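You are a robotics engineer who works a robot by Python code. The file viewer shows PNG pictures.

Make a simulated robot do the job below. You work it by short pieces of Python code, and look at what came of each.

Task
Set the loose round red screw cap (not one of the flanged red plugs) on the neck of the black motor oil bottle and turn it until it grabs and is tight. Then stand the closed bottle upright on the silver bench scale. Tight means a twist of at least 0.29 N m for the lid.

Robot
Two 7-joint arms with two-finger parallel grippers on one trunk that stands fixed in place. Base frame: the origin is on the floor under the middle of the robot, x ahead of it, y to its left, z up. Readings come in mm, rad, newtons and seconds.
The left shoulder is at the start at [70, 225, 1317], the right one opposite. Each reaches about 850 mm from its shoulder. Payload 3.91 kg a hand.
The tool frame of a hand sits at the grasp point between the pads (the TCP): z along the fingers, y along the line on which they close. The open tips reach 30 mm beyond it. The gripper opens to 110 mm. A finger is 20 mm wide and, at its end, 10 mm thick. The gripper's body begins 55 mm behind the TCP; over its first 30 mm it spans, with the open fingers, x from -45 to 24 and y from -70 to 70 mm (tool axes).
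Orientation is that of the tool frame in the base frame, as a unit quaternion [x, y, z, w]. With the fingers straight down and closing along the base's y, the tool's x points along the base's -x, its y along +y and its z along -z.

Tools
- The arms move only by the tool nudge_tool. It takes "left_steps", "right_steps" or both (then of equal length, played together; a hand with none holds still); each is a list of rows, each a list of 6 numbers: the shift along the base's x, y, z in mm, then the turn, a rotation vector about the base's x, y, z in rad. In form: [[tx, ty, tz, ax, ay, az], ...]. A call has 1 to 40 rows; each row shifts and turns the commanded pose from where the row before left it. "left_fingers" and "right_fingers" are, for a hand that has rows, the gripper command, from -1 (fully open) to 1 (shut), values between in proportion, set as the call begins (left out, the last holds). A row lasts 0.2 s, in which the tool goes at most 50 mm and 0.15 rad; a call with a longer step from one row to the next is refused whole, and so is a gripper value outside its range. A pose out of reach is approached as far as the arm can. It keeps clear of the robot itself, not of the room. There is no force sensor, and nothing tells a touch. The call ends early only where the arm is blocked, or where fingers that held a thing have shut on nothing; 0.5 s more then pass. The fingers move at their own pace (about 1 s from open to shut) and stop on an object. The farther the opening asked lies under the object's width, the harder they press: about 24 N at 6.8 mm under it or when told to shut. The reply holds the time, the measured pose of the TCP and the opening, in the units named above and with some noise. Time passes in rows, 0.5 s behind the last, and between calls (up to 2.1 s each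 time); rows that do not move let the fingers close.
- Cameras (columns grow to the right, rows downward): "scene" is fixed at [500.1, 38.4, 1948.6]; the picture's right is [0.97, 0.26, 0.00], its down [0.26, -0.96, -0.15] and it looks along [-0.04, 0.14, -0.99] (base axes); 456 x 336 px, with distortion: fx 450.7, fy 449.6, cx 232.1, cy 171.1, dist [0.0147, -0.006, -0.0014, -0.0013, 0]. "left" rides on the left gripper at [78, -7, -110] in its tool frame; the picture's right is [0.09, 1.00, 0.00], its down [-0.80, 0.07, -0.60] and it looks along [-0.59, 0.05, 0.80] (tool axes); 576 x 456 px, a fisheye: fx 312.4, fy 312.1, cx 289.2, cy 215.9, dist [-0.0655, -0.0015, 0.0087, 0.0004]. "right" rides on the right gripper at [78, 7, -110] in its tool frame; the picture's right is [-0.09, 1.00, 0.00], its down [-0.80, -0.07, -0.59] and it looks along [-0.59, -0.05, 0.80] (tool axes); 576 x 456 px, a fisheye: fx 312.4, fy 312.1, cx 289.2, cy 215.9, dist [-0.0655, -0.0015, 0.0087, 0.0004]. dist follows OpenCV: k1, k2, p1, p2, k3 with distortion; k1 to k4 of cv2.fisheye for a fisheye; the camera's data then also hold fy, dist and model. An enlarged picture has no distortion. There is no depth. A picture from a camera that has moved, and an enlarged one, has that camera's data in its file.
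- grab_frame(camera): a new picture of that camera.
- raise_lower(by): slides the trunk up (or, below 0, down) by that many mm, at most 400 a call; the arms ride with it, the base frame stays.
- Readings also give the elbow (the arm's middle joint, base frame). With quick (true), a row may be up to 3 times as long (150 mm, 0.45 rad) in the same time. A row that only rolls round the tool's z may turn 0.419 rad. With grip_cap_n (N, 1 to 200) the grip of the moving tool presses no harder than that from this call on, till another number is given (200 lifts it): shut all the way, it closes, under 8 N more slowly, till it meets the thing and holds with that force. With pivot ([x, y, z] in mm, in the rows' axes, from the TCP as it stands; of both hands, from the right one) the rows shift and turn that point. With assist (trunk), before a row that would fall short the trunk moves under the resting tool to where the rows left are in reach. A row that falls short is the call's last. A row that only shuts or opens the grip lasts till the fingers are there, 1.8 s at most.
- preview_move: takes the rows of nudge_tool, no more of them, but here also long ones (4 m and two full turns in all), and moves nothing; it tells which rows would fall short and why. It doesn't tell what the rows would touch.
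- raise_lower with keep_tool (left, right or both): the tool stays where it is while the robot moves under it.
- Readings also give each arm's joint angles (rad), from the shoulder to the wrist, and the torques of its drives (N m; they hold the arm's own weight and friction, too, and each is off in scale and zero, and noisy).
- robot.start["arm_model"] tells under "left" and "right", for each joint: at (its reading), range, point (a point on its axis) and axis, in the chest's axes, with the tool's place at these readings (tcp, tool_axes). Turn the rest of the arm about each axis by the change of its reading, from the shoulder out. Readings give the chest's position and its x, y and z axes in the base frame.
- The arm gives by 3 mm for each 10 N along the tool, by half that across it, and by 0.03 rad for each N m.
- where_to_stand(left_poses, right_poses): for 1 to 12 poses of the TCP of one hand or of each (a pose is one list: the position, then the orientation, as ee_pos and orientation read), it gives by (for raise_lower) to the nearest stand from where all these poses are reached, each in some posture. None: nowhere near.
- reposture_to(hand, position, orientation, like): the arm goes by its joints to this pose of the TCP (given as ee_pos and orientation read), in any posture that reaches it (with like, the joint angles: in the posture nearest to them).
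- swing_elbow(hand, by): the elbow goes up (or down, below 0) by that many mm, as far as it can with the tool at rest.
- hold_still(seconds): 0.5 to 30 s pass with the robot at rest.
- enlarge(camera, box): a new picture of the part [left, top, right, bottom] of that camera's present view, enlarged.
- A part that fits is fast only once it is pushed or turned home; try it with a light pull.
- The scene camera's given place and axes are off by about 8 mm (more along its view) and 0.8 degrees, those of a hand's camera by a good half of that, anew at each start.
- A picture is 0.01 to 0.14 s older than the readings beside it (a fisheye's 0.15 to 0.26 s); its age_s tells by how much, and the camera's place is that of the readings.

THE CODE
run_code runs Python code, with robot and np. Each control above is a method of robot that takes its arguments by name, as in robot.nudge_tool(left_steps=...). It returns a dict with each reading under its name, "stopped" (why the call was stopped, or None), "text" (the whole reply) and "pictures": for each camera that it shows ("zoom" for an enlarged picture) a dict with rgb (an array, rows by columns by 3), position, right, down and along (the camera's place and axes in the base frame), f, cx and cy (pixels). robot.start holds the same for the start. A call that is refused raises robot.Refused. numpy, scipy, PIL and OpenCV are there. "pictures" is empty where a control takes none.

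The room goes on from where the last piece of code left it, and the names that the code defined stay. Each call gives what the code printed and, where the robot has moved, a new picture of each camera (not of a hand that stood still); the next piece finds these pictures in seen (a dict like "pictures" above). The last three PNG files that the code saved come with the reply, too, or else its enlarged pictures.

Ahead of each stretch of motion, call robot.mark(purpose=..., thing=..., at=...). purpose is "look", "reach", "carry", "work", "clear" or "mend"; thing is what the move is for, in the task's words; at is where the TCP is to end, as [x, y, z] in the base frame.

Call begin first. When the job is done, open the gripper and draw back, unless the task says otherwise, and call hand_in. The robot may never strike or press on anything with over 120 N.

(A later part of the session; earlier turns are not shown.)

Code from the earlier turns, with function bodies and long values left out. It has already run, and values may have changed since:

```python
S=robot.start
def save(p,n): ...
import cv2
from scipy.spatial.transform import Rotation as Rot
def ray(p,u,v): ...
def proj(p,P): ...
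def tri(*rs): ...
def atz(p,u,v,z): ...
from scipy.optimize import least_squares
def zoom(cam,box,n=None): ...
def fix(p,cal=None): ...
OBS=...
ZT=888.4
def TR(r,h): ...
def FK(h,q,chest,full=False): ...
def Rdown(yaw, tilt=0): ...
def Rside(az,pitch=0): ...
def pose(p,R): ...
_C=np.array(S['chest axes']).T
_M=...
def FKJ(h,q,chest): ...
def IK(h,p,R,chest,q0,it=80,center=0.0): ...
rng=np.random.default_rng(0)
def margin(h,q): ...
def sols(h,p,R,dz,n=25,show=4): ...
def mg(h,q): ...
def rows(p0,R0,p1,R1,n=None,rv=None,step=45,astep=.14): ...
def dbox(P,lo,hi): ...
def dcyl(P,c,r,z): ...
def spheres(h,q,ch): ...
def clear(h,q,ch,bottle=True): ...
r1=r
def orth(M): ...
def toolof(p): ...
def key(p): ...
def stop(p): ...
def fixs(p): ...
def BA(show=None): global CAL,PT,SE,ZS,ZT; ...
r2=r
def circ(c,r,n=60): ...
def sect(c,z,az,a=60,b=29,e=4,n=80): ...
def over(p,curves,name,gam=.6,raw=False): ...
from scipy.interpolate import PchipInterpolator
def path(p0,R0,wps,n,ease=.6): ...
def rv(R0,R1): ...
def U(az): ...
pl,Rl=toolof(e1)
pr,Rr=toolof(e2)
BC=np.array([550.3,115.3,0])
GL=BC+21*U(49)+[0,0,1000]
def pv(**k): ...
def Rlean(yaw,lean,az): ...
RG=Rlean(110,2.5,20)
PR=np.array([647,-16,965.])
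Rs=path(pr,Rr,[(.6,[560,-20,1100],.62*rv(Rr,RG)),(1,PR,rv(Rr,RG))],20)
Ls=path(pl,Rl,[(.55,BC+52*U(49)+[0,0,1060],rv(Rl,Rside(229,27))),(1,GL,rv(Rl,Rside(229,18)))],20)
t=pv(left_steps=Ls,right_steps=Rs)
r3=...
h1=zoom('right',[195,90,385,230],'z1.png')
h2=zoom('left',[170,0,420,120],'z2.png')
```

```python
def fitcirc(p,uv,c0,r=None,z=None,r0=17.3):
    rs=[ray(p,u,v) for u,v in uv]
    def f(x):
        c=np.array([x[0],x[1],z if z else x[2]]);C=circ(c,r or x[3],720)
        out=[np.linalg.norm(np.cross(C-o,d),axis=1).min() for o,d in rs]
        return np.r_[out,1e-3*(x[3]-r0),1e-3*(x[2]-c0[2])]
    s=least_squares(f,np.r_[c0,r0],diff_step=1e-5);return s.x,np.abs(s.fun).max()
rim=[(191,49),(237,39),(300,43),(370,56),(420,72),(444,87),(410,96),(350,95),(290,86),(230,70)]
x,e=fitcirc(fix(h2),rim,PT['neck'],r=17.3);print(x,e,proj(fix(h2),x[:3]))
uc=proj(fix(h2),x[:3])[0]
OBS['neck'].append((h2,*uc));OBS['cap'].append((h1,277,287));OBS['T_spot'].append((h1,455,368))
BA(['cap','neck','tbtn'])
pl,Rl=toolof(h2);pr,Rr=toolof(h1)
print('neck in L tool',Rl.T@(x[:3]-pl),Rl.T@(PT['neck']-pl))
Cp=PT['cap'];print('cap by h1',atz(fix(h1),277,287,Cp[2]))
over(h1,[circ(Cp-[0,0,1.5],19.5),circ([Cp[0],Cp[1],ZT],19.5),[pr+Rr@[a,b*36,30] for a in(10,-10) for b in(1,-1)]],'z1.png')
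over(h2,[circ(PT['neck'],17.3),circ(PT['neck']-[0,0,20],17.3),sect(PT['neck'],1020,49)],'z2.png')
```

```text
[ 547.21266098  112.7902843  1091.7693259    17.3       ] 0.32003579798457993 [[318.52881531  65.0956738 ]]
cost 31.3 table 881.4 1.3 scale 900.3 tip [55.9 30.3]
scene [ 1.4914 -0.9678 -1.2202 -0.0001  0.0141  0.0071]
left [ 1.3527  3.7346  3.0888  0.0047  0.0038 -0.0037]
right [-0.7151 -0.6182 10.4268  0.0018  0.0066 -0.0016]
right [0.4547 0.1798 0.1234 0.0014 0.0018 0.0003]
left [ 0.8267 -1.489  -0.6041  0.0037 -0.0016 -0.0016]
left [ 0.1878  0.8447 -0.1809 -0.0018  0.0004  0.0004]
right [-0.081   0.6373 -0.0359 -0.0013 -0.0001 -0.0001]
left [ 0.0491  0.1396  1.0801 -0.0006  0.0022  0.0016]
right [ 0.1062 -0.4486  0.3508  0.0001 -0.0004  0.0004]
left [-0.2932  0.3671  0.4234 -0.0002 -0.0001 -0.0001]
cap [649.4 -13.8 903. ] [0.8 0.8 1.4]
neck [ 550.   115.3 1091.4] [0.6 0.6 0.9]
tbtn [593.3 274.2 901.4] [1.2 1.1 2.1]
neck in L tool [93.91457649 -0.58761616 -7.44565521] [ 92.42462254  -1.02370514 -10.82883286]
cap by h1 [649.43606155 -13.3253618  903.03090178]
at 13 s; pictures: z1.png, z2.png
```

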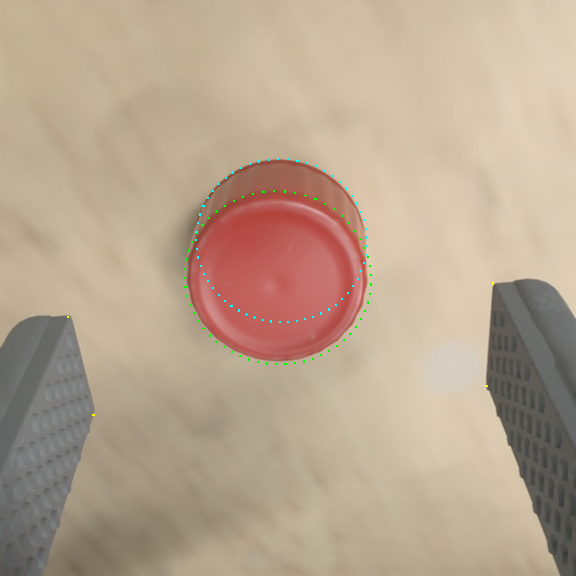

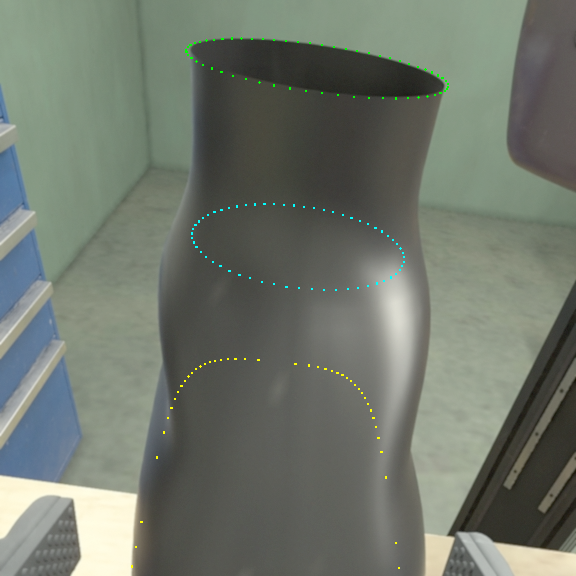

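```python
Z=[0.]*6
Rs=path(pr,Rr,[(.5,[648.4,-14.2,940],[0,0,0]),(1,[648.7,-13.8,916.3],[0,0,0])],6)
t=pv(right_steps=Rs);print(t)
if 'every row' in t:
    robot.mark(purpose='reach',thing='red screw cap (right hand) and black motor oil bottle (left hand)',at=[649,-14,916])
    r4=robot.nudge_tool(left_steps=[Z]*6,right_steps=Rs,left_fingers=1);print(r4['text'])
    k1=zoom('right',[195,110,385,250],'z1.png');pr,Rr=toolof(k1);print(pr)
    over(k1,[circ(Cp-[0,0,1.5],19),circ([Cp[0],Cp[1],ZT],19.3)],'z1.png')
```

```text
every row is in reach
time: 14.3
left_ee_pos: [562.1, 130.1, 998.9]
left_orientation: [-0.335, 0.735, -0.245, -0.536]
left_gripper_width: 57.1
left_joint angles: [1.534, 0.48, -2.059, 0.808, 0.44, 1.871, -1.635]
left_joint torques: [19.55, 0.38, 4.01, -3.18, 0.57, 0.07, -0.11]
left_elbow: [343.2, 346.4, 1160.3]
right_ee_pos: [649.2, -14.9, 916.4]
right_orientation: [0.818, -0.574, 0.01, -0.017]
right_gripper_width: 70.1
right_joint angles: [1.815, -0.23, -2.471, 0.674, -1.009, 0.85, 0.723]
right_joint torques: [17.17, 1.85, 1.27, -6.81, -0.05, -0.06, 0.02]
right_elbow: [354.4, -145.1, 1235.1]
left joints allow a turn about the tool's z of: [1.047, -5.061]
right joints allow a turn about the tool's z of: [1.396, -3.84]
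trunk travel left (down, up): [-672.0, 268.0]
chest position: [6.5, 0.5, 1177.3]
chest axes: [[1.0, -0.0001, -0.0055], [0.0001, 1.0, -0.001], [0.0055, 0.001, 1.0]]
[647.99450484 -13.99105643 916.5226084 ]
at 14 s; pictures: scene, right, left, z1.png
```

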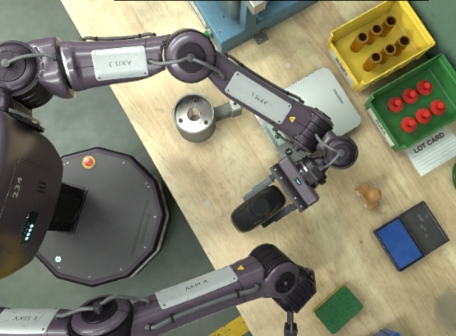

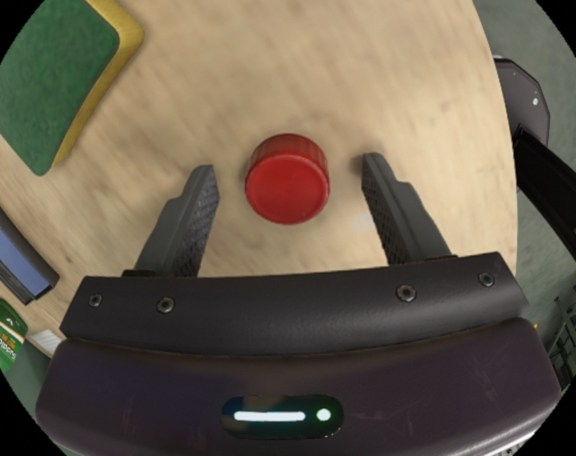

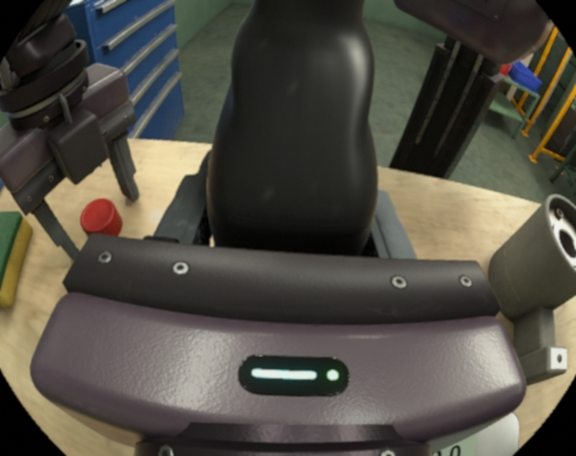

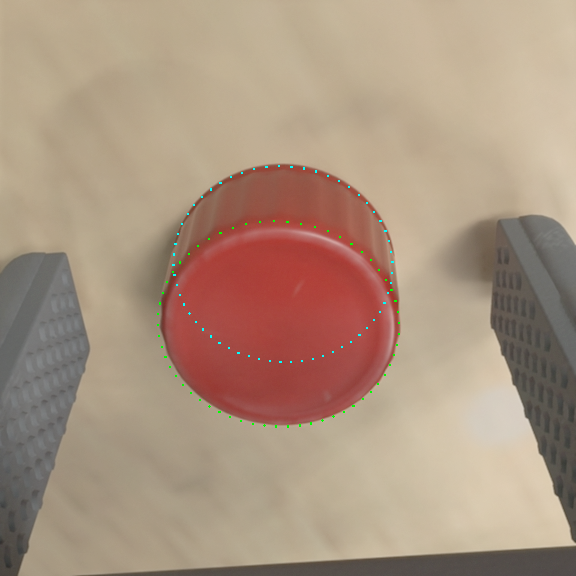

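```python
r5=robot.nudge_tool(right_steps=[Z],right_fingers=1);print(r5['text'])
m1=zoom('right',[195,110,385,250],'z1.png');m2=zoom('left',[170,0,420,120],'z2.png');m3=zoom('left',[60,170,150,260],'z3.png')
pr,Rr=toolof(m1);pl,Rl=toolof(m2);print(pr,pl)
def pathR(p0,R0,wps,n,ease=.6):
    """wps: (s,pos,yaw change rad, fraction of tilt fix), with TF the tilt fix"""
    s=[0]+[w[0] for w in wps];V=[np.r_[p0,0,0]]+[np.r_[w[1],w[2],w[3]] for w in wps]
    f=PchipInterpolator(s,np.array(V));v=np.ones(n);k=3
    for i in range(k): v[i]=v[-1-i]=1-ease*(k-i)/k
    X=f(np.r_[0,np.cumsum(v)/v.sum()].clip(0,1));TF=np.cross(R0[:,2],[0,0,-1])
    Q=[Rot.from_rotvec([0,0,x[3]])*Rot.from_rotvec(TF*x[4]) for x in X]
    return [[float(a) for a in np.r_[X[i+1,:3]-X[i,:3],(Q[i+1]*Q[i].inv()).as_rotvec()]] for i in range(n)]
NS=np.array([540,48,0.]);Y=3.62
Rs=pathR(pr,Rr,[(.06,[647,-14,940],.04*Y,0),(.27,[632,-16,1025],.26*Y,0),(.55,[595,-8,1130],.55*Y,.4),(.78,[556,28,1156],.78*Y,1),(1,NS+[0,0,1138],Y,1)],29)
print(np.linalg.norm(np.array(Rs)[:,3:],axis=1).max())
PL=NS+20*U(64)+[0,0,pl[2]];a=np.radians(15)
Ls=[Z]*13+path(pl,Rl,[(.2,pl+[0,0,12],[0,0,0]),(.8,PL+[0,0,11],[0,0,a]),(1,PL,[0,0,a])],16)
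print(pv(left_steps=Ls,right_steps=Rs))
print(pv(right_steps=Rs+[[0,0,-25,0,0,0]]+[[0,0,0,0,0,-.58]]*10))
```

```text
time: 15.6
left_ee_pos: [562.1, 130.2, 998.9]
left_orientation: [-0.335, 0.735, -0.245, -0.536]
left_gripper_width: 57.1
left_joint angles: [1.534, 0.48, -2.059, 0.806, 0.44, 1.871, -1.635]
left_joint torques: [19.33, 0.26, 4.76, -3.14, 0.44, 0.23, -0.11]
left_elbow: [341.6, 349.9, 1156.5]
right_ee_pos: [649.4, -14.7, 916.9]
right_orientation: [0.819, -0.573, 0.011, -0.017]
right_gripper_width: 39.1
right_joint angles: [1.815, -0.232, -2.475, 0.67, -1.009, 0.852, 0.719]
right_joint torques: [16.0, 1.79, 1.29, -6.41, 0.01, -0.19, 0.03]
right_elbow: [353.8, -144.6, 1231.3]
right joints allow a turn about the tool's z of: [1.396, -3.84]
trunk travel left (down, up): [-672.0, 268.0]
chest position: [6.2, 0.5, 1177.3]
chest axes: [[1.0, -0.0001, -0.0052], [0.0001, 1.0, -0.0009], [0.0052, 0.0009, 1.0]]
[648.9185104  -14.29129991 916.87728348] [560.12715142 129.51387544 998.92309841]
0.15430145444410945
right hand would fall short: row 15, 16, 18, 19, 20, 21, 22, 23, 24, 25, 26, 27, 28, 29 (row 15: joint 3 at its end (1 is at the shoulder); short by 13.0 mm and 0.14 rad; the last pose is in reach with the trunk moved by 50.0 mm; with assist the robot looks for a place from which the rows are in reach)
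right hand would fall short: row 15, 16, 18, 19, 20, 21, 22, 23, 24, 25, 26, 27, 28, 29, 30 (row 15: joint 3 at its end (1 is at the shoulder); short by 13.0 mm and 0.14 rad; another posture of the arm reaches the last pose; with assist the robot looks for a place from which the rows are in reach)
at 16 s; pictures: scene, right, z1.png, z2.png, z3.png
```

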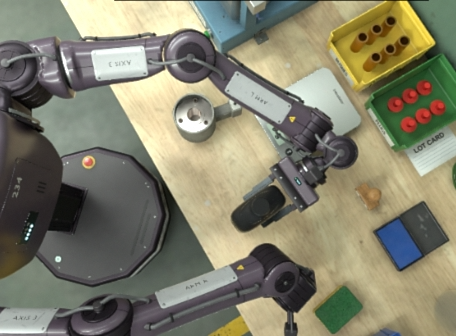

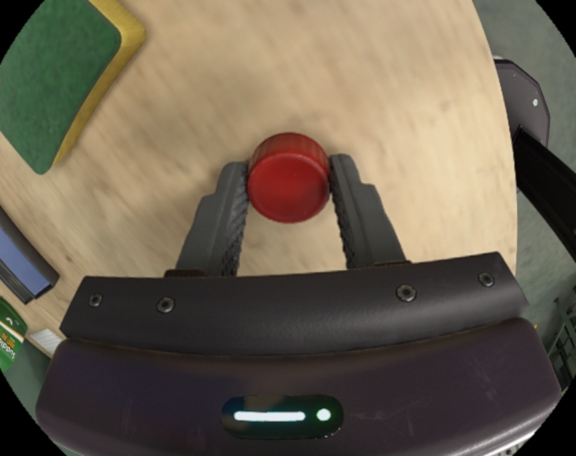

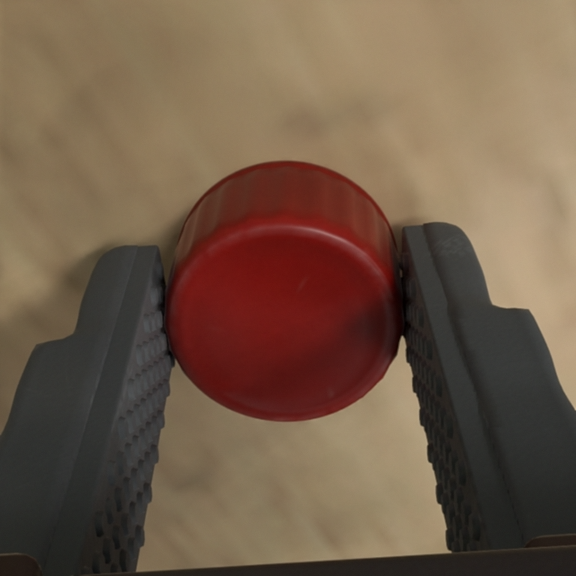

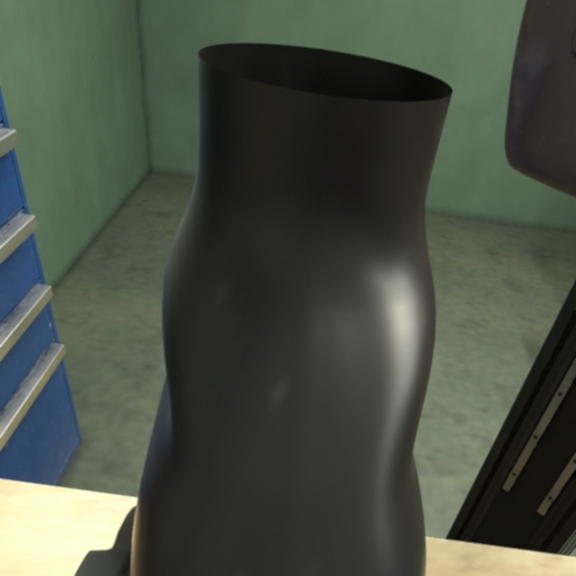

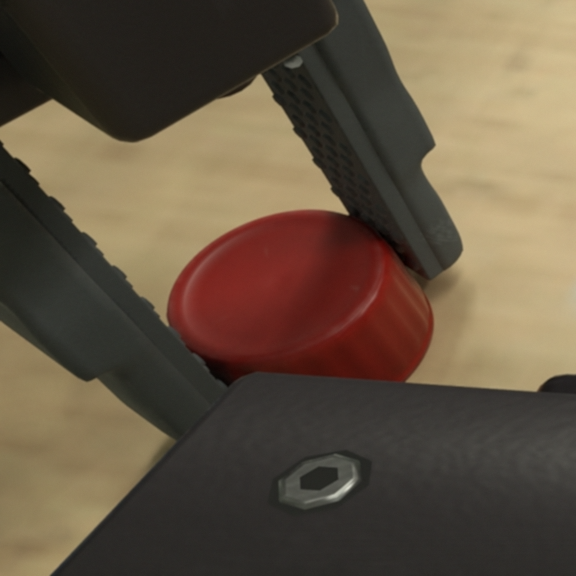

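```python
def carry(NS,xm,n=31):
    return pathR(pr,Rr,[(.07,[646,-15,940],.05*Y,0),(.28,[612,-22,1020],.27*Y,0),(.56,[xm,-25,1120],.56*Y,.4),(.78,[NS[0]+6,NS[1]-28,1150],.78*Y,1),(1,np.r_[NS,1138],Y,1)],n)
for NS in[(540,48),(530,48),(520,55),(535,35),(525,40),(510,60),(540,25),(500,65)]:
  for xm in(560,545):
    Rs=carry(NS,xm)
    print(NS,xm,pv(right_steps=Rs+[[0,0,-28,0,0,0]]+[[0,0,0,0,0,-.7]]*8)[:190])
```

```text
(540, 48) 560 right hand would fall short: row 29, 30, 31, 32, 33 (row 29: the arm would meet the robot's body; short by 5.0 mm and 0.122 rad; another posture of the arm reaches the last pose; with assist
(540, 48) 545 right hand would fall short: row 28, 29, 30, 31, 32, 33 (row 28: the arm would meet the robot's body; short by 4.0 mm and 0.087 rad; another posture of the arm reaches the last pose; with as
(530, 48) 560 every row is in reach
(530, 48) 545 every row is in reach
(520, 55) 560 every row is in reach
(520, 55) 545 every row is in reach
(535, 35) 560 every row is in reach
(535, 35) 545 every row is in reach
(525, 40) 560 every row is in reach
(525, 40) 545 every row is in reach
(510, 60) 560 every row is in reach
(510, 60) 545 every row is in reach
(540, 25) 560 every row is in reach
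(540, 25) 545 every row is in reach
(500, 65) 560 every row is in reach
(500, 65) 545 every row is in reach
at 16 s; pictures: scene
```

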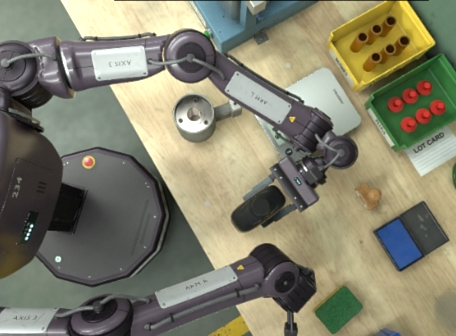

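```python
for up in(50,80):
  for NS in[(545,60),(555,60),(545,72),(535,80),(560,45),(570,45),(545,90),(535,100)]:
    Rs=pathR(pr,Rr,[(.28,[612,-22,1030-up],.27*Y,0),(.56,[570,-15,1120-up],.56*Y,.4),(.78,[NS[0]+6,NS[1]-28,1148-up],.78*Y,1),(1,np.r_[NS,1138-up],Y,1)],31)
    print(up,NS,pv(right_steps=Rs+[[0,0,-28,0,0,0]]+[[0,0,0,0,0,-.7]]*8)[:130])
print([atz(fix(S['pictures']['scene']),u,v,ZT)[:2]@[.717,.697] for u,v in [(62,0),(250,335)]])
```

```text
50 (545, 60) right hand would fall short: row 27 (row 27: the arm would meet the robot's body; short by 4.0 mm and 0.105 rad; another posture o
50 (555, 60) right hand would fall short: row 25, 29, 30, 31 (row 25: the arm would meet the robot's body; short by 3.0 mm and 0.07 rad; anothe
50 (545, 72) right hand would fall short: row 27, 28, 29, 30, 31 (row 27: the arm would meet the robot's body; short by 3.0 mm and 0.07 rad; an
50 (535, 80) right hand would fall short: row 28, 29, 30, 31 (row 28: the arm would meet the robot's body; short by 2.0 mm and 0.052 rad; anoth
50 (560, 45) every row is in reach
50 (570, 45) right hand would fall short: row 30, 31 (row 30: the arm would meet the robot's body; short by 5.0 mm and 0.122 rad; another postu
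50 (545, 90) right hand would fall short: row 23, 24, 25, 26, 27, 28, 29, 30, 31, 32, 33, 34, 35, 36, 37, 38, 39, 40 (row 23: the arm would mee
50 (535, 100) right hand would fall short: row 23, 24, 25, 26, 27, 28, 29, 30, 31, 32, 33, 34, 35, 36, 37, 38, 39, 40 (row 23: the arm would mee
80 (545, 60) every row is in reach
80 (555, 60) every row is in reach
80 (545, 72) right hand would fall short: row 28 (row 28: the arm would meet the robot's body; short by 4.0 mm and 0.122 rad; another posture o
80 (535, 80) right hand would fall short: row 27 (row 27: the arm would meet the robot's body; short by 3.0 mm and 0.07 rad; another posture of
80 (560, 45) every row is in reach
80 (570, 45) every row is in reach
80 (545, 90) right hand would fall short: row 24, 26, 27, 28, 29, 30, 31 (row 24: the arm would meet the robot's body; short by 6.0 mm and 0.10
80 (535, 100) right hand would fall short: row 24, 26, 27, 28, 29, 30, 31 (row 24: the arm would meet the robot's body; short by 7.0 mm and 0.12
[np.float64(323.9248406388397), np.float64(326.9490311195334)]
at 16 s; pictures: scene
```

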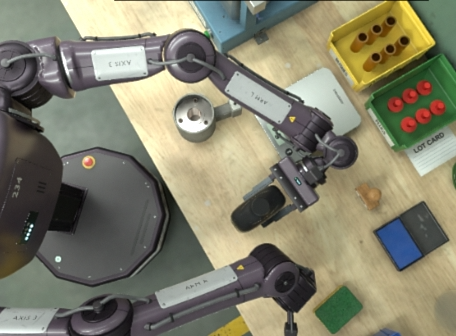

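```python
NS=np.array([530,32,0.])
Rs=pathR(pr,Rr,[(.07,[646,-15,940],.05*Y,0),(.28,[612,-26,1020],.27*Y,0),(.56,[555,-32,1120],.56*Y,.4),(.78,[535,4,1150],.78*Y,1),(1,NS+[0,0,1137],Y,1)],31)
a=np.radians(35);off=Rot.from_rotvec([0,0,a]).apply([11.8,14.5,0])
PL=NS+off+[0,0,pl[2]]-[1.5,0.4,0]
Ls=[Z]*13+path(pl,Rl,[(.18,pl+[0,0,13],[0,0,0]),(.82,PL+[0,0,11],[0,0,a]),(1,PL,[0,0,a])],18)
t=pv(left_steps=Ls,right_steps=Rs);print(t,np.linalg.norm(np.array(Rs)[:,3:],axis=1).max())
t2_=pv(left_steps=Ls+[Z]*9,right_steps=Rs+[[0,0,-28,0,0,0]]+[[0,0,0,0,0,-.7]]*8);print(t2_)
if 'every row' in t and 'every row' in t2_:
    robot.mark(purpose='carry',thing='red screw cap to the neck of the black motor oil bottle',at=[530,32,1112])
    r6=robot.nudge_tool(left_steps=Ls,right_steps=Rs);print(r6['text'])
    n1=zoom('right',[195,90,385,230],'z1.png');n2=zoom('left',[150,0,440,12],'z2.png')
```

```text
every row is in reach 0.14157696110637866
every row is in reach
time: 22.4
left_ee_pos: [531.7, 52.6, 1005.5]
left_orientation: [-0.533, 0.599, -0.403, -0.441]
left_gripper_width: 57.2
left_joint angles: [1.794, 0.805, -2.213, 1.599, 0.187, 0.895, -1.731]
left_joint torques: [14.66, -4.6, 6.46, -1.57, 0.6, -1.0, 0.14]
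left_elbow: [285.7, 430.6, 1213.2]
right_ee_pos: [530.1, 28.5, 1140.8]
right_orientation: [0.365, 0.931, 0.0, 0.003]
right_gripper_width: 39.1
right_joint angles: [2.594, -0.197, -2.512, 1.304, -0.559, 1.229, -2.292]
right_joint torques: [8.87, 3.23, 4.19, -5.95, 1.07, 0.34, -0.05]
right_elbow: [236.5, -155.9, 1419.0]
left joints allow a turn about the tool's z of: [1.571, -5.585]
right joints allow a turn about the tool's z of: [5.934, -0.698]
trunk travel left (down, up): [-672.0, 268.0]
chest position: [2.9, 2.3, 1176.0]
chest axes: [[1.0, 0.0001, -0.003], [-0.0001, 1.0, -0.0019], [0.003, 0.0019, 1.0]]
at 22 s; pictures: scene, right, left, z1.png, z2.png
```

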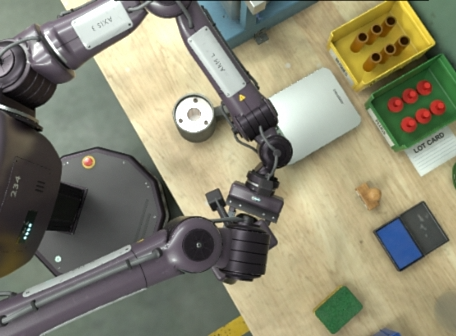

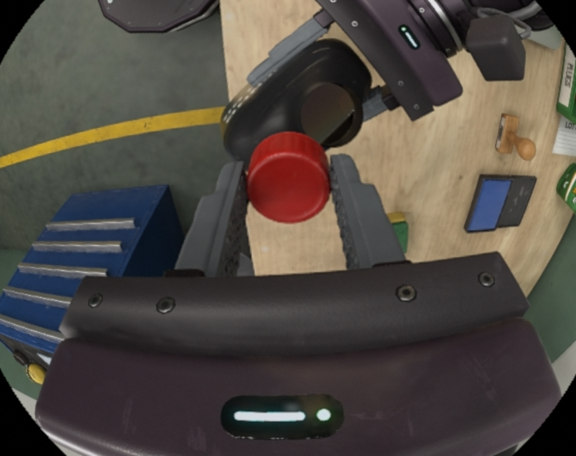

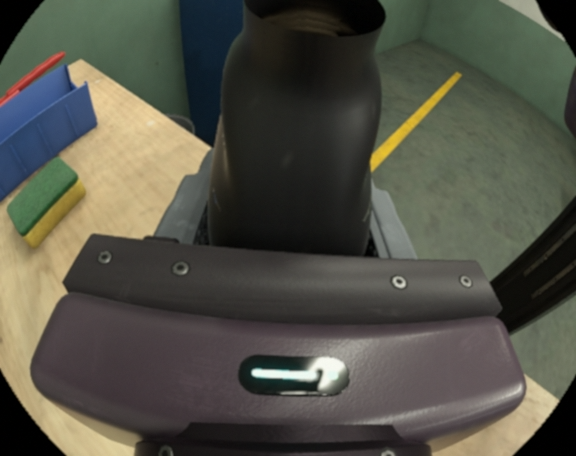

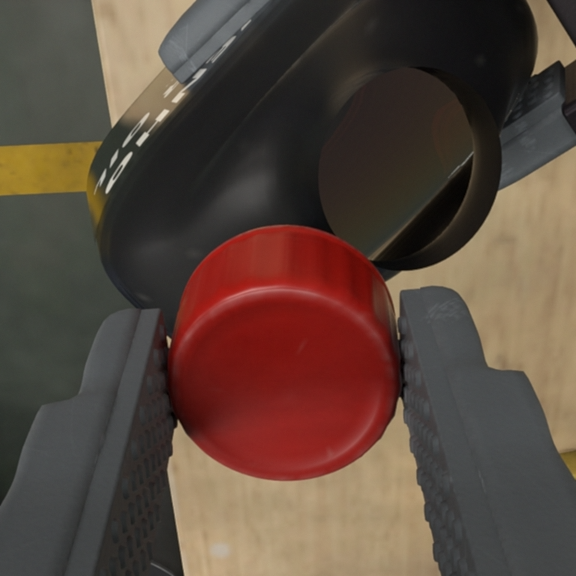

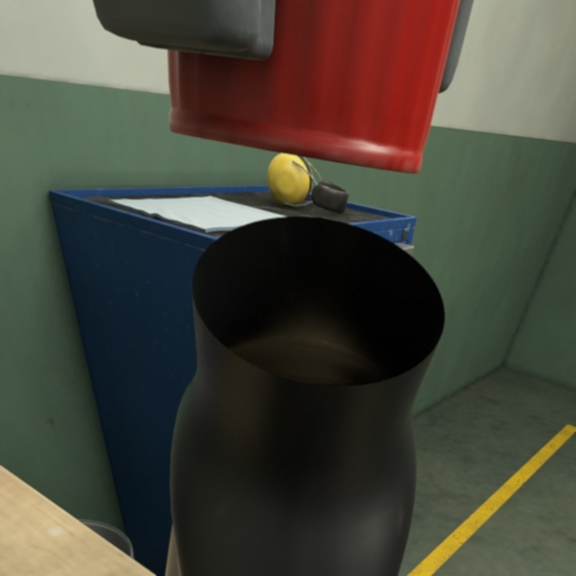

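```python
pl6,Rl6=toolof(n2);pr6,Rr6=toolof(n1);print(pl6,PL,Rl6.round(3),pr6,Rr6.round(3))
print('left orient err',rv(Rot.from_rotvec([0,0,a]).as_matrix()@Rl,Rl6))
def circn(c,nrm,r,n=60):
    nrm=np.array(nrm)/np.linalg.norm(nrm);e1_=np.cross([0,1,0],nrm);e1_/=np.linalg.norm(e1_);e2_=np.cross(nrm,e1_);t=np.linspace(0,2*np.pi,n)
    return np.array(c)+r*(np.outer(np.cos(t),e1_)+np.outer(np.sin(t),e2_))
def fit3(obs,c0,r,n0=(0,0)):
    rs=[ray(fix(p),u,v) for p,uv in obs for u,v in uv]
    def f(x):
        C=circn(c0+x[:3],[x[3],x[4],1],r,2000)
        return [np.linalg.norm(np.cross(C-o,d),axis=1).min() for o,d in rs]
    best=min([least_squares(f,np.r_[rng.normal(0,4,3),np.array(n0)+rng.normal(0,.08,2)],x_scale=[1,1,1,.03,.03]) for _ in range(8)],key=lambda s:s.cost)
    return (c0+best.x[:3]).round(1),best.x[3:].round(3),round(abs(best.fun).max(),2)
rimL=[(192,281),(210,244),(260,221),(315,217),(380,237),(430,280),(444,320),(425,361),(380,381),(330,385),(270,372),(220,340)]
rimR=[(319,170),(335,112),(370,78),(410,67),(460,80),(492,118),(501,165),(488,218),(450,259),(405,270),(330,222)]
print(fit3([(n2,rimL)],np.array([532,45,1088.]),16.7))
print(fit3([(n1,rimR)],np.array([532,45,1088.]),16.7))
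print(fit3([(n1,rimR),(n2,rimL)],np.array([532,45,1088.]),16.7))
o1=zoom('right',[205,5,405,175],'z1.png');o2=zoom('scene',[205,160,305,250],'z2.png')
over(o1,[sect(NS,ZT+4,84),sect(NS,1020,84),circ(NS+[0,0,1091],16.7)],'z3.png')
```

```text
[ 530.93664091   52.72174189 1006.6130612 ] [529.8491358   50.24590659 998.92309841] [[-0.044 -0.994 -0.1  ]
 [-0.287  0.109 -0.952]
 [ 0.957 -0.013 -0.29 ]] [ 528.61359453   29.92408416 1139.17842863] [[-0.733  0.68   0.006]
 [ 0.68   0.733 -0.003]
 [-0.006  0.002 -1.   ]]
left orient err [-0.01658016 -0.01014962 -0.00405763]
(array([ 530.4,   62.2, 1094.4]), array([0.004, 0.317]), np.float64(0.12))
(array([ 527.7,   64.2, 1093.4]), array([-0.072,  0.417]), np.float64(0.13))
(array([ 528.6,   63.7, 1094.3]), array([-0.035,  0.306]), np.float64(1.82))
at 22 s; pictures: z1.png, z2.png, z3.png
```

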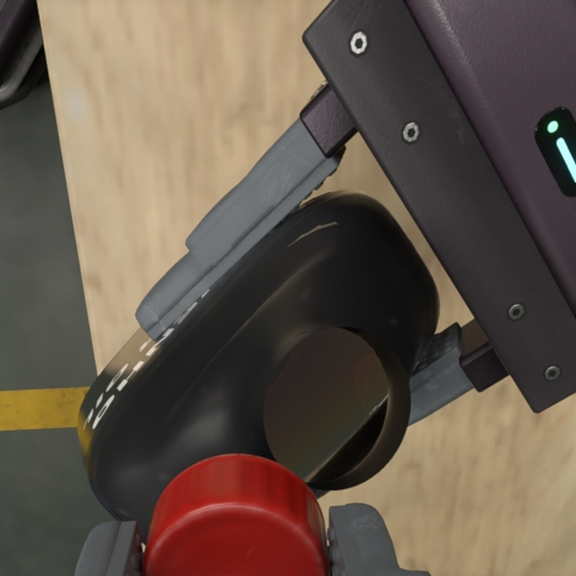

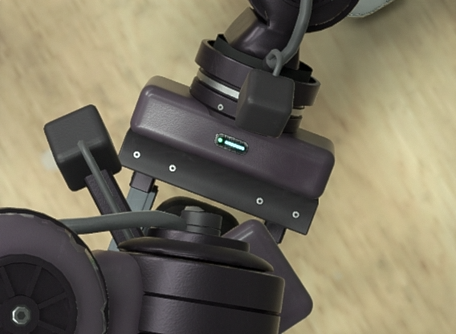

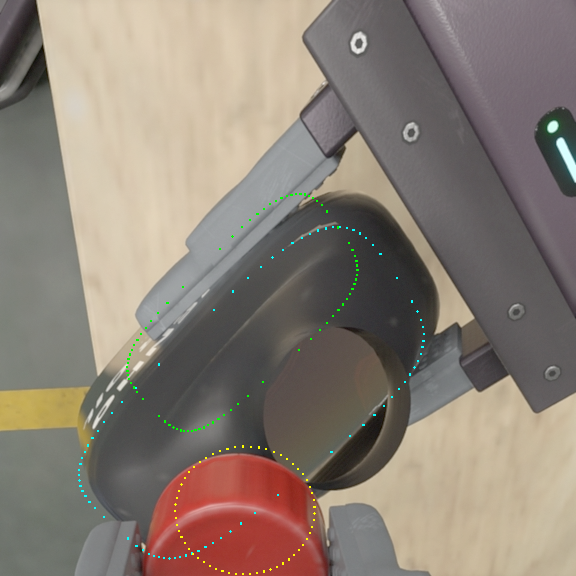

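```python
r7=robot.hold_still(seconds=.5);print(r7['text'])
p1=zoom('right',[195,90,385,230],'z1.png');p2=zoom('left',[150,0,440,12],'z2.png');p3=zoom('right',[205,5,305,165],'z3.png')
print(toolof(p1)[0],toolof(p2)[0])
def frames(h,q,chest):
    m=_M[h];R=_C.copy();t=np.array(chest,float);out=[]
    for i in range(7):
        pt=R@m['pt'][i]+t;ax=R@m['ax'][i];R=R@cv2.Rodrigues(m['ax'][i]*(q[i]-m['at'][i]))[0];t=pt-R@m['pt'][i];out.append((pt,ax))
    return out,R@m['tcp']+t,R@m['R']
def reg(h,r):
    F,p,R=frames(h,r[h+'_joint angles'],r['chest position']);g=np.array([0,0,9.81e-3])
    ms=[((F[1][0]+F[3][0])/2,3),(F[3][0],3),(F[5][0],5),(p-R[:,2]*100,7),(p-R[:,2]*110+R[:,0]*78,7),(F[2][0],2),(F[4][0],4)]
    return np.array([[F[j][1]@np.cross(c-F[j][0],g) if j<k else 0 for c,k in ms] for j in range(7)])
data=[('left',x) for x in(S,r1,r2,r3)]+[('right',x) for x in(S,r1,r2,r3,r4)]
W=1/np.array([.6,.5,.4,.3,.1,.1,.05])
A=np.vstack([reg(h,x)*W[:,None] for h,x in data]);b=np.concatenate([np.array(x[h+'_joint torques'])*W for h,x in data])
M=np.linalg.lstsq(np.vstack([A,np.eye(7)]),np.r_[b,np.zeros(7)],rcond=None)[0];print(M.round(2))
for h,x in data+[(h,x) for h in('left','right') for x in(r5,r6,r7)]:
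    e=np.array(x[h+'_joint torques'])-reg(h,x)@M
    J=FKJ(h,x[h+'_joint angles'],x['chest position'])[3][:3]*.3
    print(h,e.round(2),'F on hand',-np.linalg.lstsq(J.T[:4],e[:4],rcond=None)[0].round(1))
```

```text
time: 22.9
left_ee_pos: [531.8, 52.4, 1005.5]
left_orientation: [-0.534, 0.599, -0.402, -0.44]
left_gripper_width: 57.1
left_joint angles: [1.796, 0.805, -2.215, 1.597, 0.187, 0.895, -1.73]
left_joint torques: [13.8, -4.14, 6.94, -1.37, 0.93, -0.82, 0.09]
left_elbow: [285.7, 430.6, 1213.2]
right_ee_pos: [530.0, 28.2, 1140.8]
right_orientation: [0.366, 0.931, -0.001, 0.003]
right_gripper_width: 39.1
right_joint angles: [2.594, -0.195, -2.512, 1.304, -0.559, 1.229, -2.292]
right_joint torques: [8.66, 2.81, 3.48, -6.51, 1.07, 0.35, -0.12]
right_elbow: [236.5, -155.9, 1419.0]
trunk travel left (down, up): [-672.0, 268.0]
chest position: [2.9, 2.0, 1175.9]
chest axes: [[1.0, 0.0, -0.003], [0.0, 1.0, -0.0016], [0.003, 0.0016, 1.0]]
[ 528.555948     29.64826535 1139.28422146] [ 531.05845477   52.4980337  1006.58919639]
[ 0.28  0.56  0.91 -0.21  0.06  2.56  1.94]
left [ 0.25  1.54 -1.43 -0.69 -0.27 -0.01 -0.16] F on hand [-0.3 -4.  -0.9]
left [ 1.29  0.12 -0.42 -0.25 -0.05 -0.26 -0.09] F on hand [ 0.9 -0.9 -1.6]
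left [ 0.48 -0.98 -0.88 -0.76 -0.01 -0.14 -0.16] F on hand [-5.5  1.5  0.4]
left [ 0.43 -0.25 -0.46 -0.46 -0.09  0.15 -0.16] F on hand [-2.5  0.7  0.7]
right [-0.36 -0.93 -0.86 -0.53 -0.12 -0.11 -0.  ] F on hand [-4.2 -2.8  2.6]
right [-0.58 -0.4  -0.86 -0.16 -0.12 -0.11  0.  ] F on hand [-3.1 -1.   2.4]
right [-0.71 -0.9  -0.89 -0.29 -0.04 -0.17  0.03] F on hand [-4.  -2.6  3.3]
right [-1.28 -0.6  -1.21 -0.96 -0.12 -0.04  0.03] F on hand [-9.  -2.6  5.8]
right [-0.94  0.17 -1.19 -0.64 -0.05 -0.03  0.02] F on hand [-6.1 -0.8  4.5]
left [ 0.68  0.13 -0.64 -0.38 -0.13  0.24 -0.11] F on hand [-1.1 -0.4 -0.1]
left [ 0.04 -3.65 -1.19 -0.16  0.15 -0.98  0.14] F on hand [-6.6  9.8  5.2]
left [-0.83 -3.18 -0.71  0.06  0.48 -0.8   0.09] F on hand [-5.6  8.9  5.1]
right [-2.11  0.1  -1.13 -0.21  0.01 -0.16  0.03] F on hand [-6.8 -1.2  6.8]
right [-4.07 -3.15  2.91  1.75  1.06  0.31 -0.05] F on hand [-0.9 -8.2  8.7]
right [-4.29 -3.54  2.19  1.19  1.06  0.32 -0.12] F on hand [-4.5 -9.1  9.9]
at 23 s; pictures: scene, z1.png, z2.png, z3.png
```

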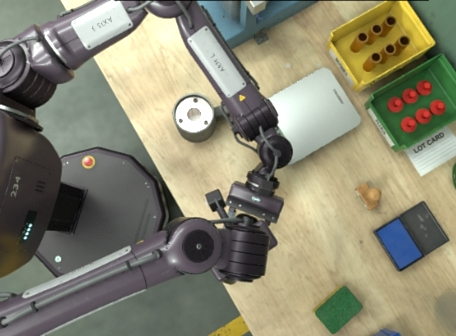

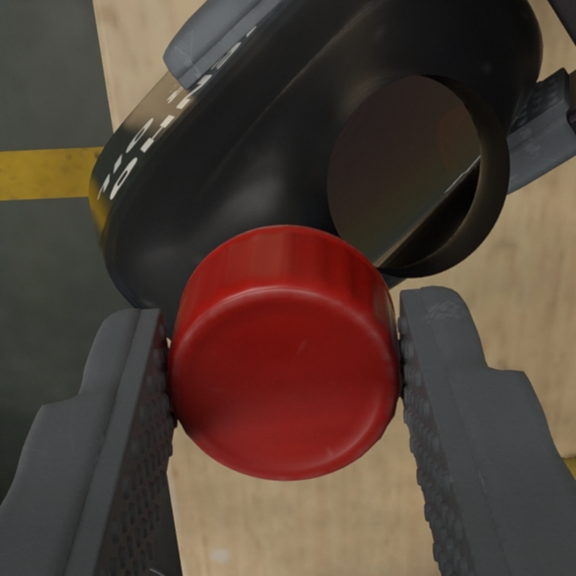

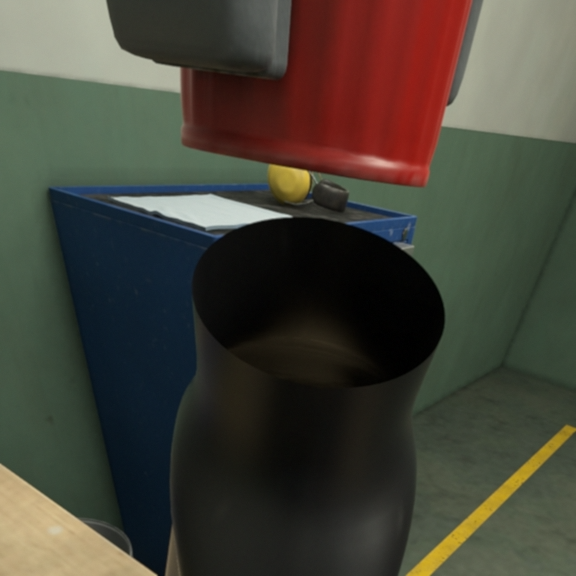

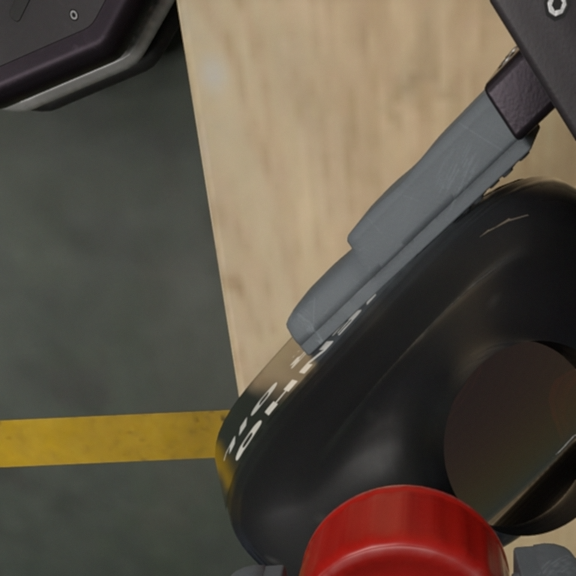

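```python
pl7,Rl7=toolof(p2);ax=-Rl7[:,1].copy();ax[2]=0;ax/=np.linalg.norm(ax);print(ax)
w=[.025,.045,.06,.06,.05,.03]
Ls=[[0,1,3,0,0,0],[0,1,4,0,0,0],[0,0,1,0,0,0],Z]+[[0,0,0]+[float(x) for x in ax*k] for k in w]
Rs=[[0,-5,3,0,0,0],[0,-2,10,0,0,0],[0,0,11,0,0,0],[0,0,7,0,0,0]]+[Z]*6
piv=[-2,-19,-6]
# fold the pivot into the left rows
c=np.array(piv,float)
for row in Ls:
    c2=Rot.from_rotvec(row[3:]).apply(c)
    if row is not Z: row[:3]=[float(x) for x in np.array(row[:3])+c-c2]
    c=c2
t=pv(left_steps=Ls,right_steps=Rs);print(t)
if 'every row' in t:
    robot.mark(purpose='mend',thing='black motor oil bottle',at=[530,50,1005])
    r8=robot.nudge_tool(left_steps=Ls,right_steps=Rs);print(r8['text'])
```

```text
[ 0.99406854 -0.10875539  0.        ]
every row is in reach
time: 26.0
left_ee_pos: [531.9, 50.5, 1012.4]
left_orientation: [-0.59, 0.653, -0.318, -0.351]
left_gripper_width: 57.1
left_joint angles: [2.0, 0.742, -2.248, 1.665, -0.162, 0.81, -1.803]
left_joint torques: [19.4, -1.16, 10.67, -3.71, 2.78, 0.56, -0.16]
left_elbow: [286.4, 415.7, 1261.6]
right_ee_pos: [530.2, 24.5, 1167.8]
right_orientation: [0.364, 0.931, -0.001, -0.001]
right_gripper_width: 39.1
right_joint angles: [2.635, -0.199, -2.531, 1.271, -0.548, 1.306, -2.304]
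right_joint torques: [12.0, 6.26, 0.2, -8.8, -0.21, 0.0, 0.04]
right_elbow: [225.3, -155.4, 1423.2]
left joints allow a turn about the tool's z of: [1.396, -5.411]
right joints allow a turn about the tool's z of: [5.934, -0.698]
trunk travel left (down, up): [-672.0, 268.0]
chest position: [6.3, 0.7, 1177.3]
chest axes: [[1.0, 0.0, -0.0055], [0.0, 1.0, -0.0014], [0.0055, 0.0014, 1.0]]
at 26 s; pictures: scene, right, left
```

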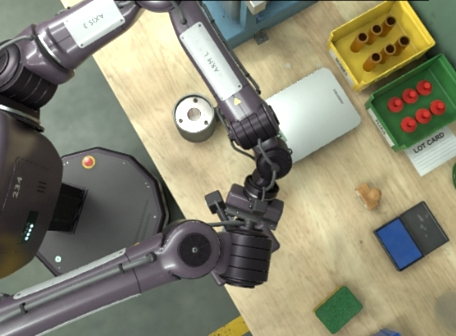

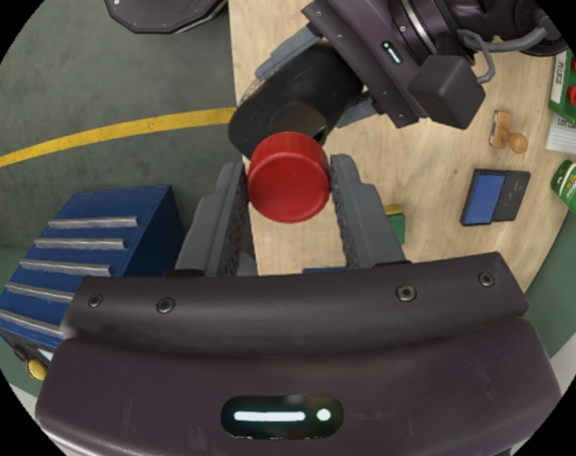

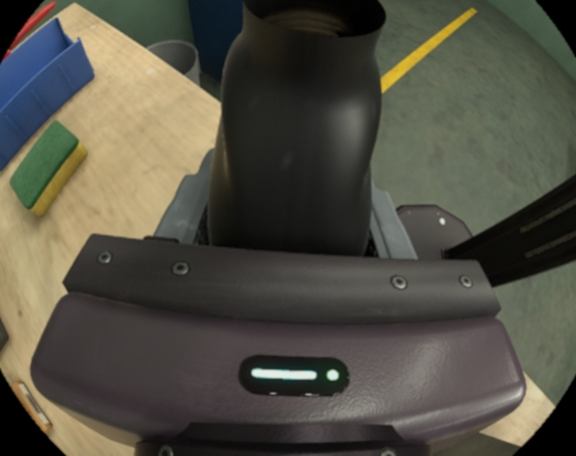

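```python
q1=zoom('right',[225,45,385,175],'z1.png');q2=zoom('left',[150,0,440,12],'z2.png');q3=zoom('right',[330,20,490,150],'z3.png')
pl8,Rl8=toolof(q2);print(toolof(q1),pl8,Rl8)
def force(h,x):
    e=np.array(x[h+'_joint torques'])-reg(h,x)@M
    J=FKJ(h,x[h+'_joint angles'],x['chest position'])[3][:3]*.3
    print(h,e.round(2),'F on hand',-np.linalg.lstsq(J.T[:4],e[:4],rcond=None)[0].round(1))
force('left',r8);force('right',r8)
over(q1,[],'z1.png',gam=.5)
```

```text
(array([ 529.77802727,   24.27710781, 1166.63666222]), array([[-0.73575088,  0.67723767, -0.0044479 ],
       [ 0.67724263,  0.73575958,  0.00050338],
       [ 0.00361349, -0.00264194, -0.99998998]])) [ 532.10856689   49.87897196 1012.54953547] [[-0.05868184 -0.9946138  -0.08543903]
 [-0.54996806  0.10363729 -0.82873062]
 [ 0.83312159 -0.0016427  -0.55308745]]
left [ 4.86  0.18  3.   -1.3   2.39  0.58 -0.16] F on hand [-1.5  0.4 -8.4]
right [-0.74 -0.19 -0.79 -0.96 -0.22 -0.03  0.04] F on hand [-6.2 -1.7  1.9]
at 26 s; pictures: z2.png, z3.png, z1.png
```

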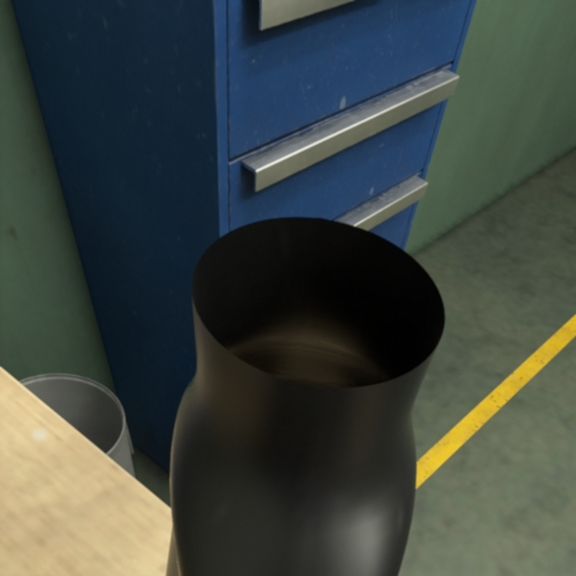

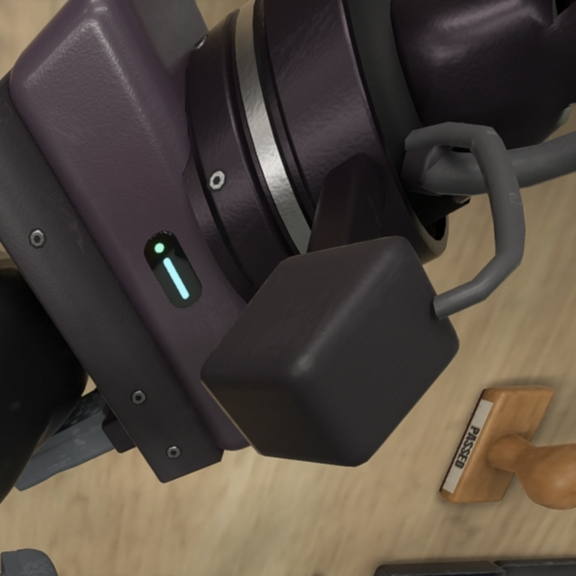

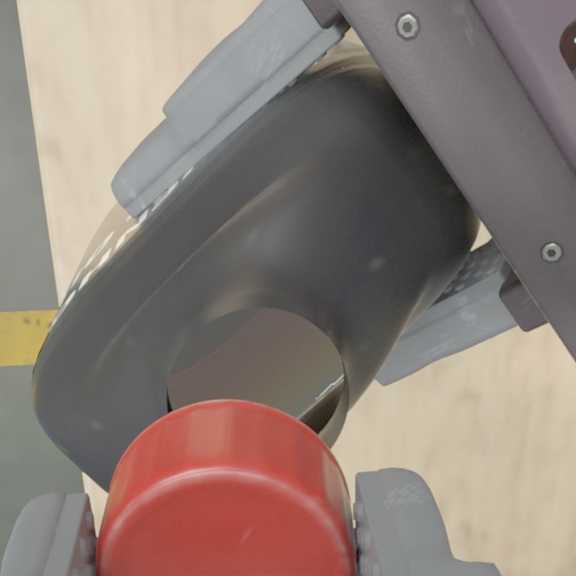

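```python
rimL=[(192,281),(210,244),(260,221),(315,218),(380,238),(430,281),(444,320),(425,362),(380,383),(330,387),(270,373),(220,342)]
print(fit3([(q2,rimL)],np.array([530,35,1104.]),16.7))
# same fit on the upright bottle, before it was lifted, as a reference
rim0=[(198,54),(245,43),(300,46),(370,58),(425,75),(452,92),(415,100),(350,99),(290,89),(235,74)]
print(fit3([(m2,rim0)],np.array([550,115,1091.]),16.7))
rimR=[(167,390),(180,348),(215,317),(257,307),(310,324),(340,360),(347,400),(338,435)]
print(fit3([(q1,rimR)],np.array([530,35,1104.]),16.7))
print(fit3([(q1,rimR),(q2,rimL)],np.array([530,35,1104.]),16.7))
c,nn,_=fit3([(q2,rimL)],np.array([530,35,1104.]),16.7)
over(fix(q2),[circn(c,[*nn,1],16.7)],'z1.png',gam=.45,raw=True)
```

```text
(array([ 542.3,   87. , 1145.1]), array([0.042, 0.793]), np.float64(0.0))
(array([ 617. ,  171.3, 1102.8]), array([-0.115,  0.025]), np.float64(0.01))
(array([ 528.4,   34.2, 1098.2]), array([-0.054, -0.046]), np.float64(0.06))
(array([ 529. ,   33.8, 1099.1]), array([-0.047,  0.029]), np.float64(0.88))
at 26 s; pictures: z1.png
```

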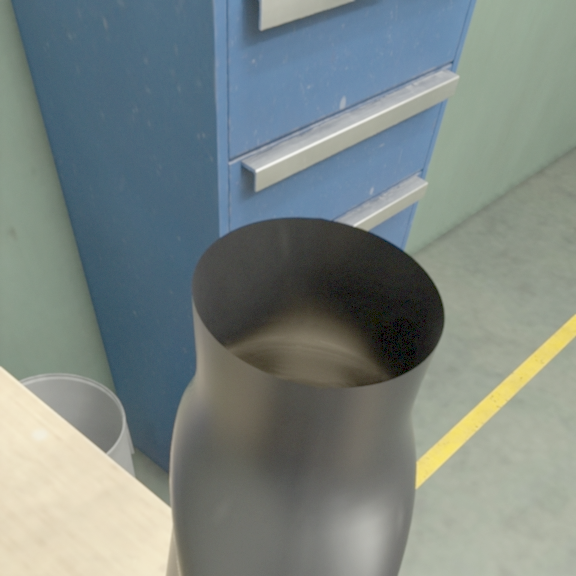

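```python
def fit3(obs,c0,r,n0=(0,0),level=False):
    rs=[ray(fix(p),u,v) for p,uv in obs for u,v in uv]
    def f(x):
        C=circn(c0+x[:3],[x[3],x[4],1],r,2000)
        return [100*(np.linalg.norm(np.cross(C-o,d),axis=1)/np.linalg.norm(C-o,axis=1)).min() for o,d in rs]+list((x[3:]-n0)*(1000 if level else 0))
    best=min([least_squares(f,np.r_[rng.normal(0,2,3),np.array(n0)+rng.normal(0,.03,2)],x_scale=[1,1,1,.03,.03],bounds=(np.r_[-20,-20,-20,np.array(n0)-.2],np.r_[20,20,20,np.array(n0)+.2])) for _ in range(8)],key=lambda s:s.cost)
    return (c0+best.x[:3]).round(1),best.x[3:].round(3),round(abs(best.fun).max(),2)
print(fit3([(q2,rimL)],np.array([530,35,1100.]),16.7))
print(fit3([(m2,rim0)],np.array([550,115,1091.]),16.7))
```

```text
(array([ 529.9,   34. , 1099.4]), array([-0.02 ,  0.017]), np.float64(0.1))
(array([ 548.8,  117.1, 1090.7]), array([-0.007,  0.004]), np.float64(0.15))
at 26 s; pictures: none, as the robot has not moved
```

```python
f=lambda v:[float(x) for x in v]
robot.mark(purpose='mend',thing='black motor oil bottle',at=[532,52,1001])
r9=robot.nudge_tool(left_steps=[[0,0,-4]+f(ax*.008+[0,.008,0]),[0,0,-4,0,0,0],[0,0,-3,0,0,0]]);print(r9['left_ee_pos']);force('left',r9)
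u2_=zoom('left',[150,0,440,12],'z2.png');u1_=zoom('right',[225,45,385,175],'z1.png')
print(toolof(u2_))
```

```text
[531.5, 50.8, 1005.2]
left [ 0.53 -0.83 -1.04 -0.84  0.71  0.35 -0.14] F on hand [-3.2  1.7  1.9]
(array([ 530.78820955,   49.75125058, 1004.75420213]), array([[-0.05805373, -0.99443541, -0.08790888],
       [-0.55547029,  0.10534378, -0.82483662],
       [ 0.8295074 ,  0.00094593, -0.55849492]]))
at 27 s; pictures: scene, left, z2.png, z1.png
```

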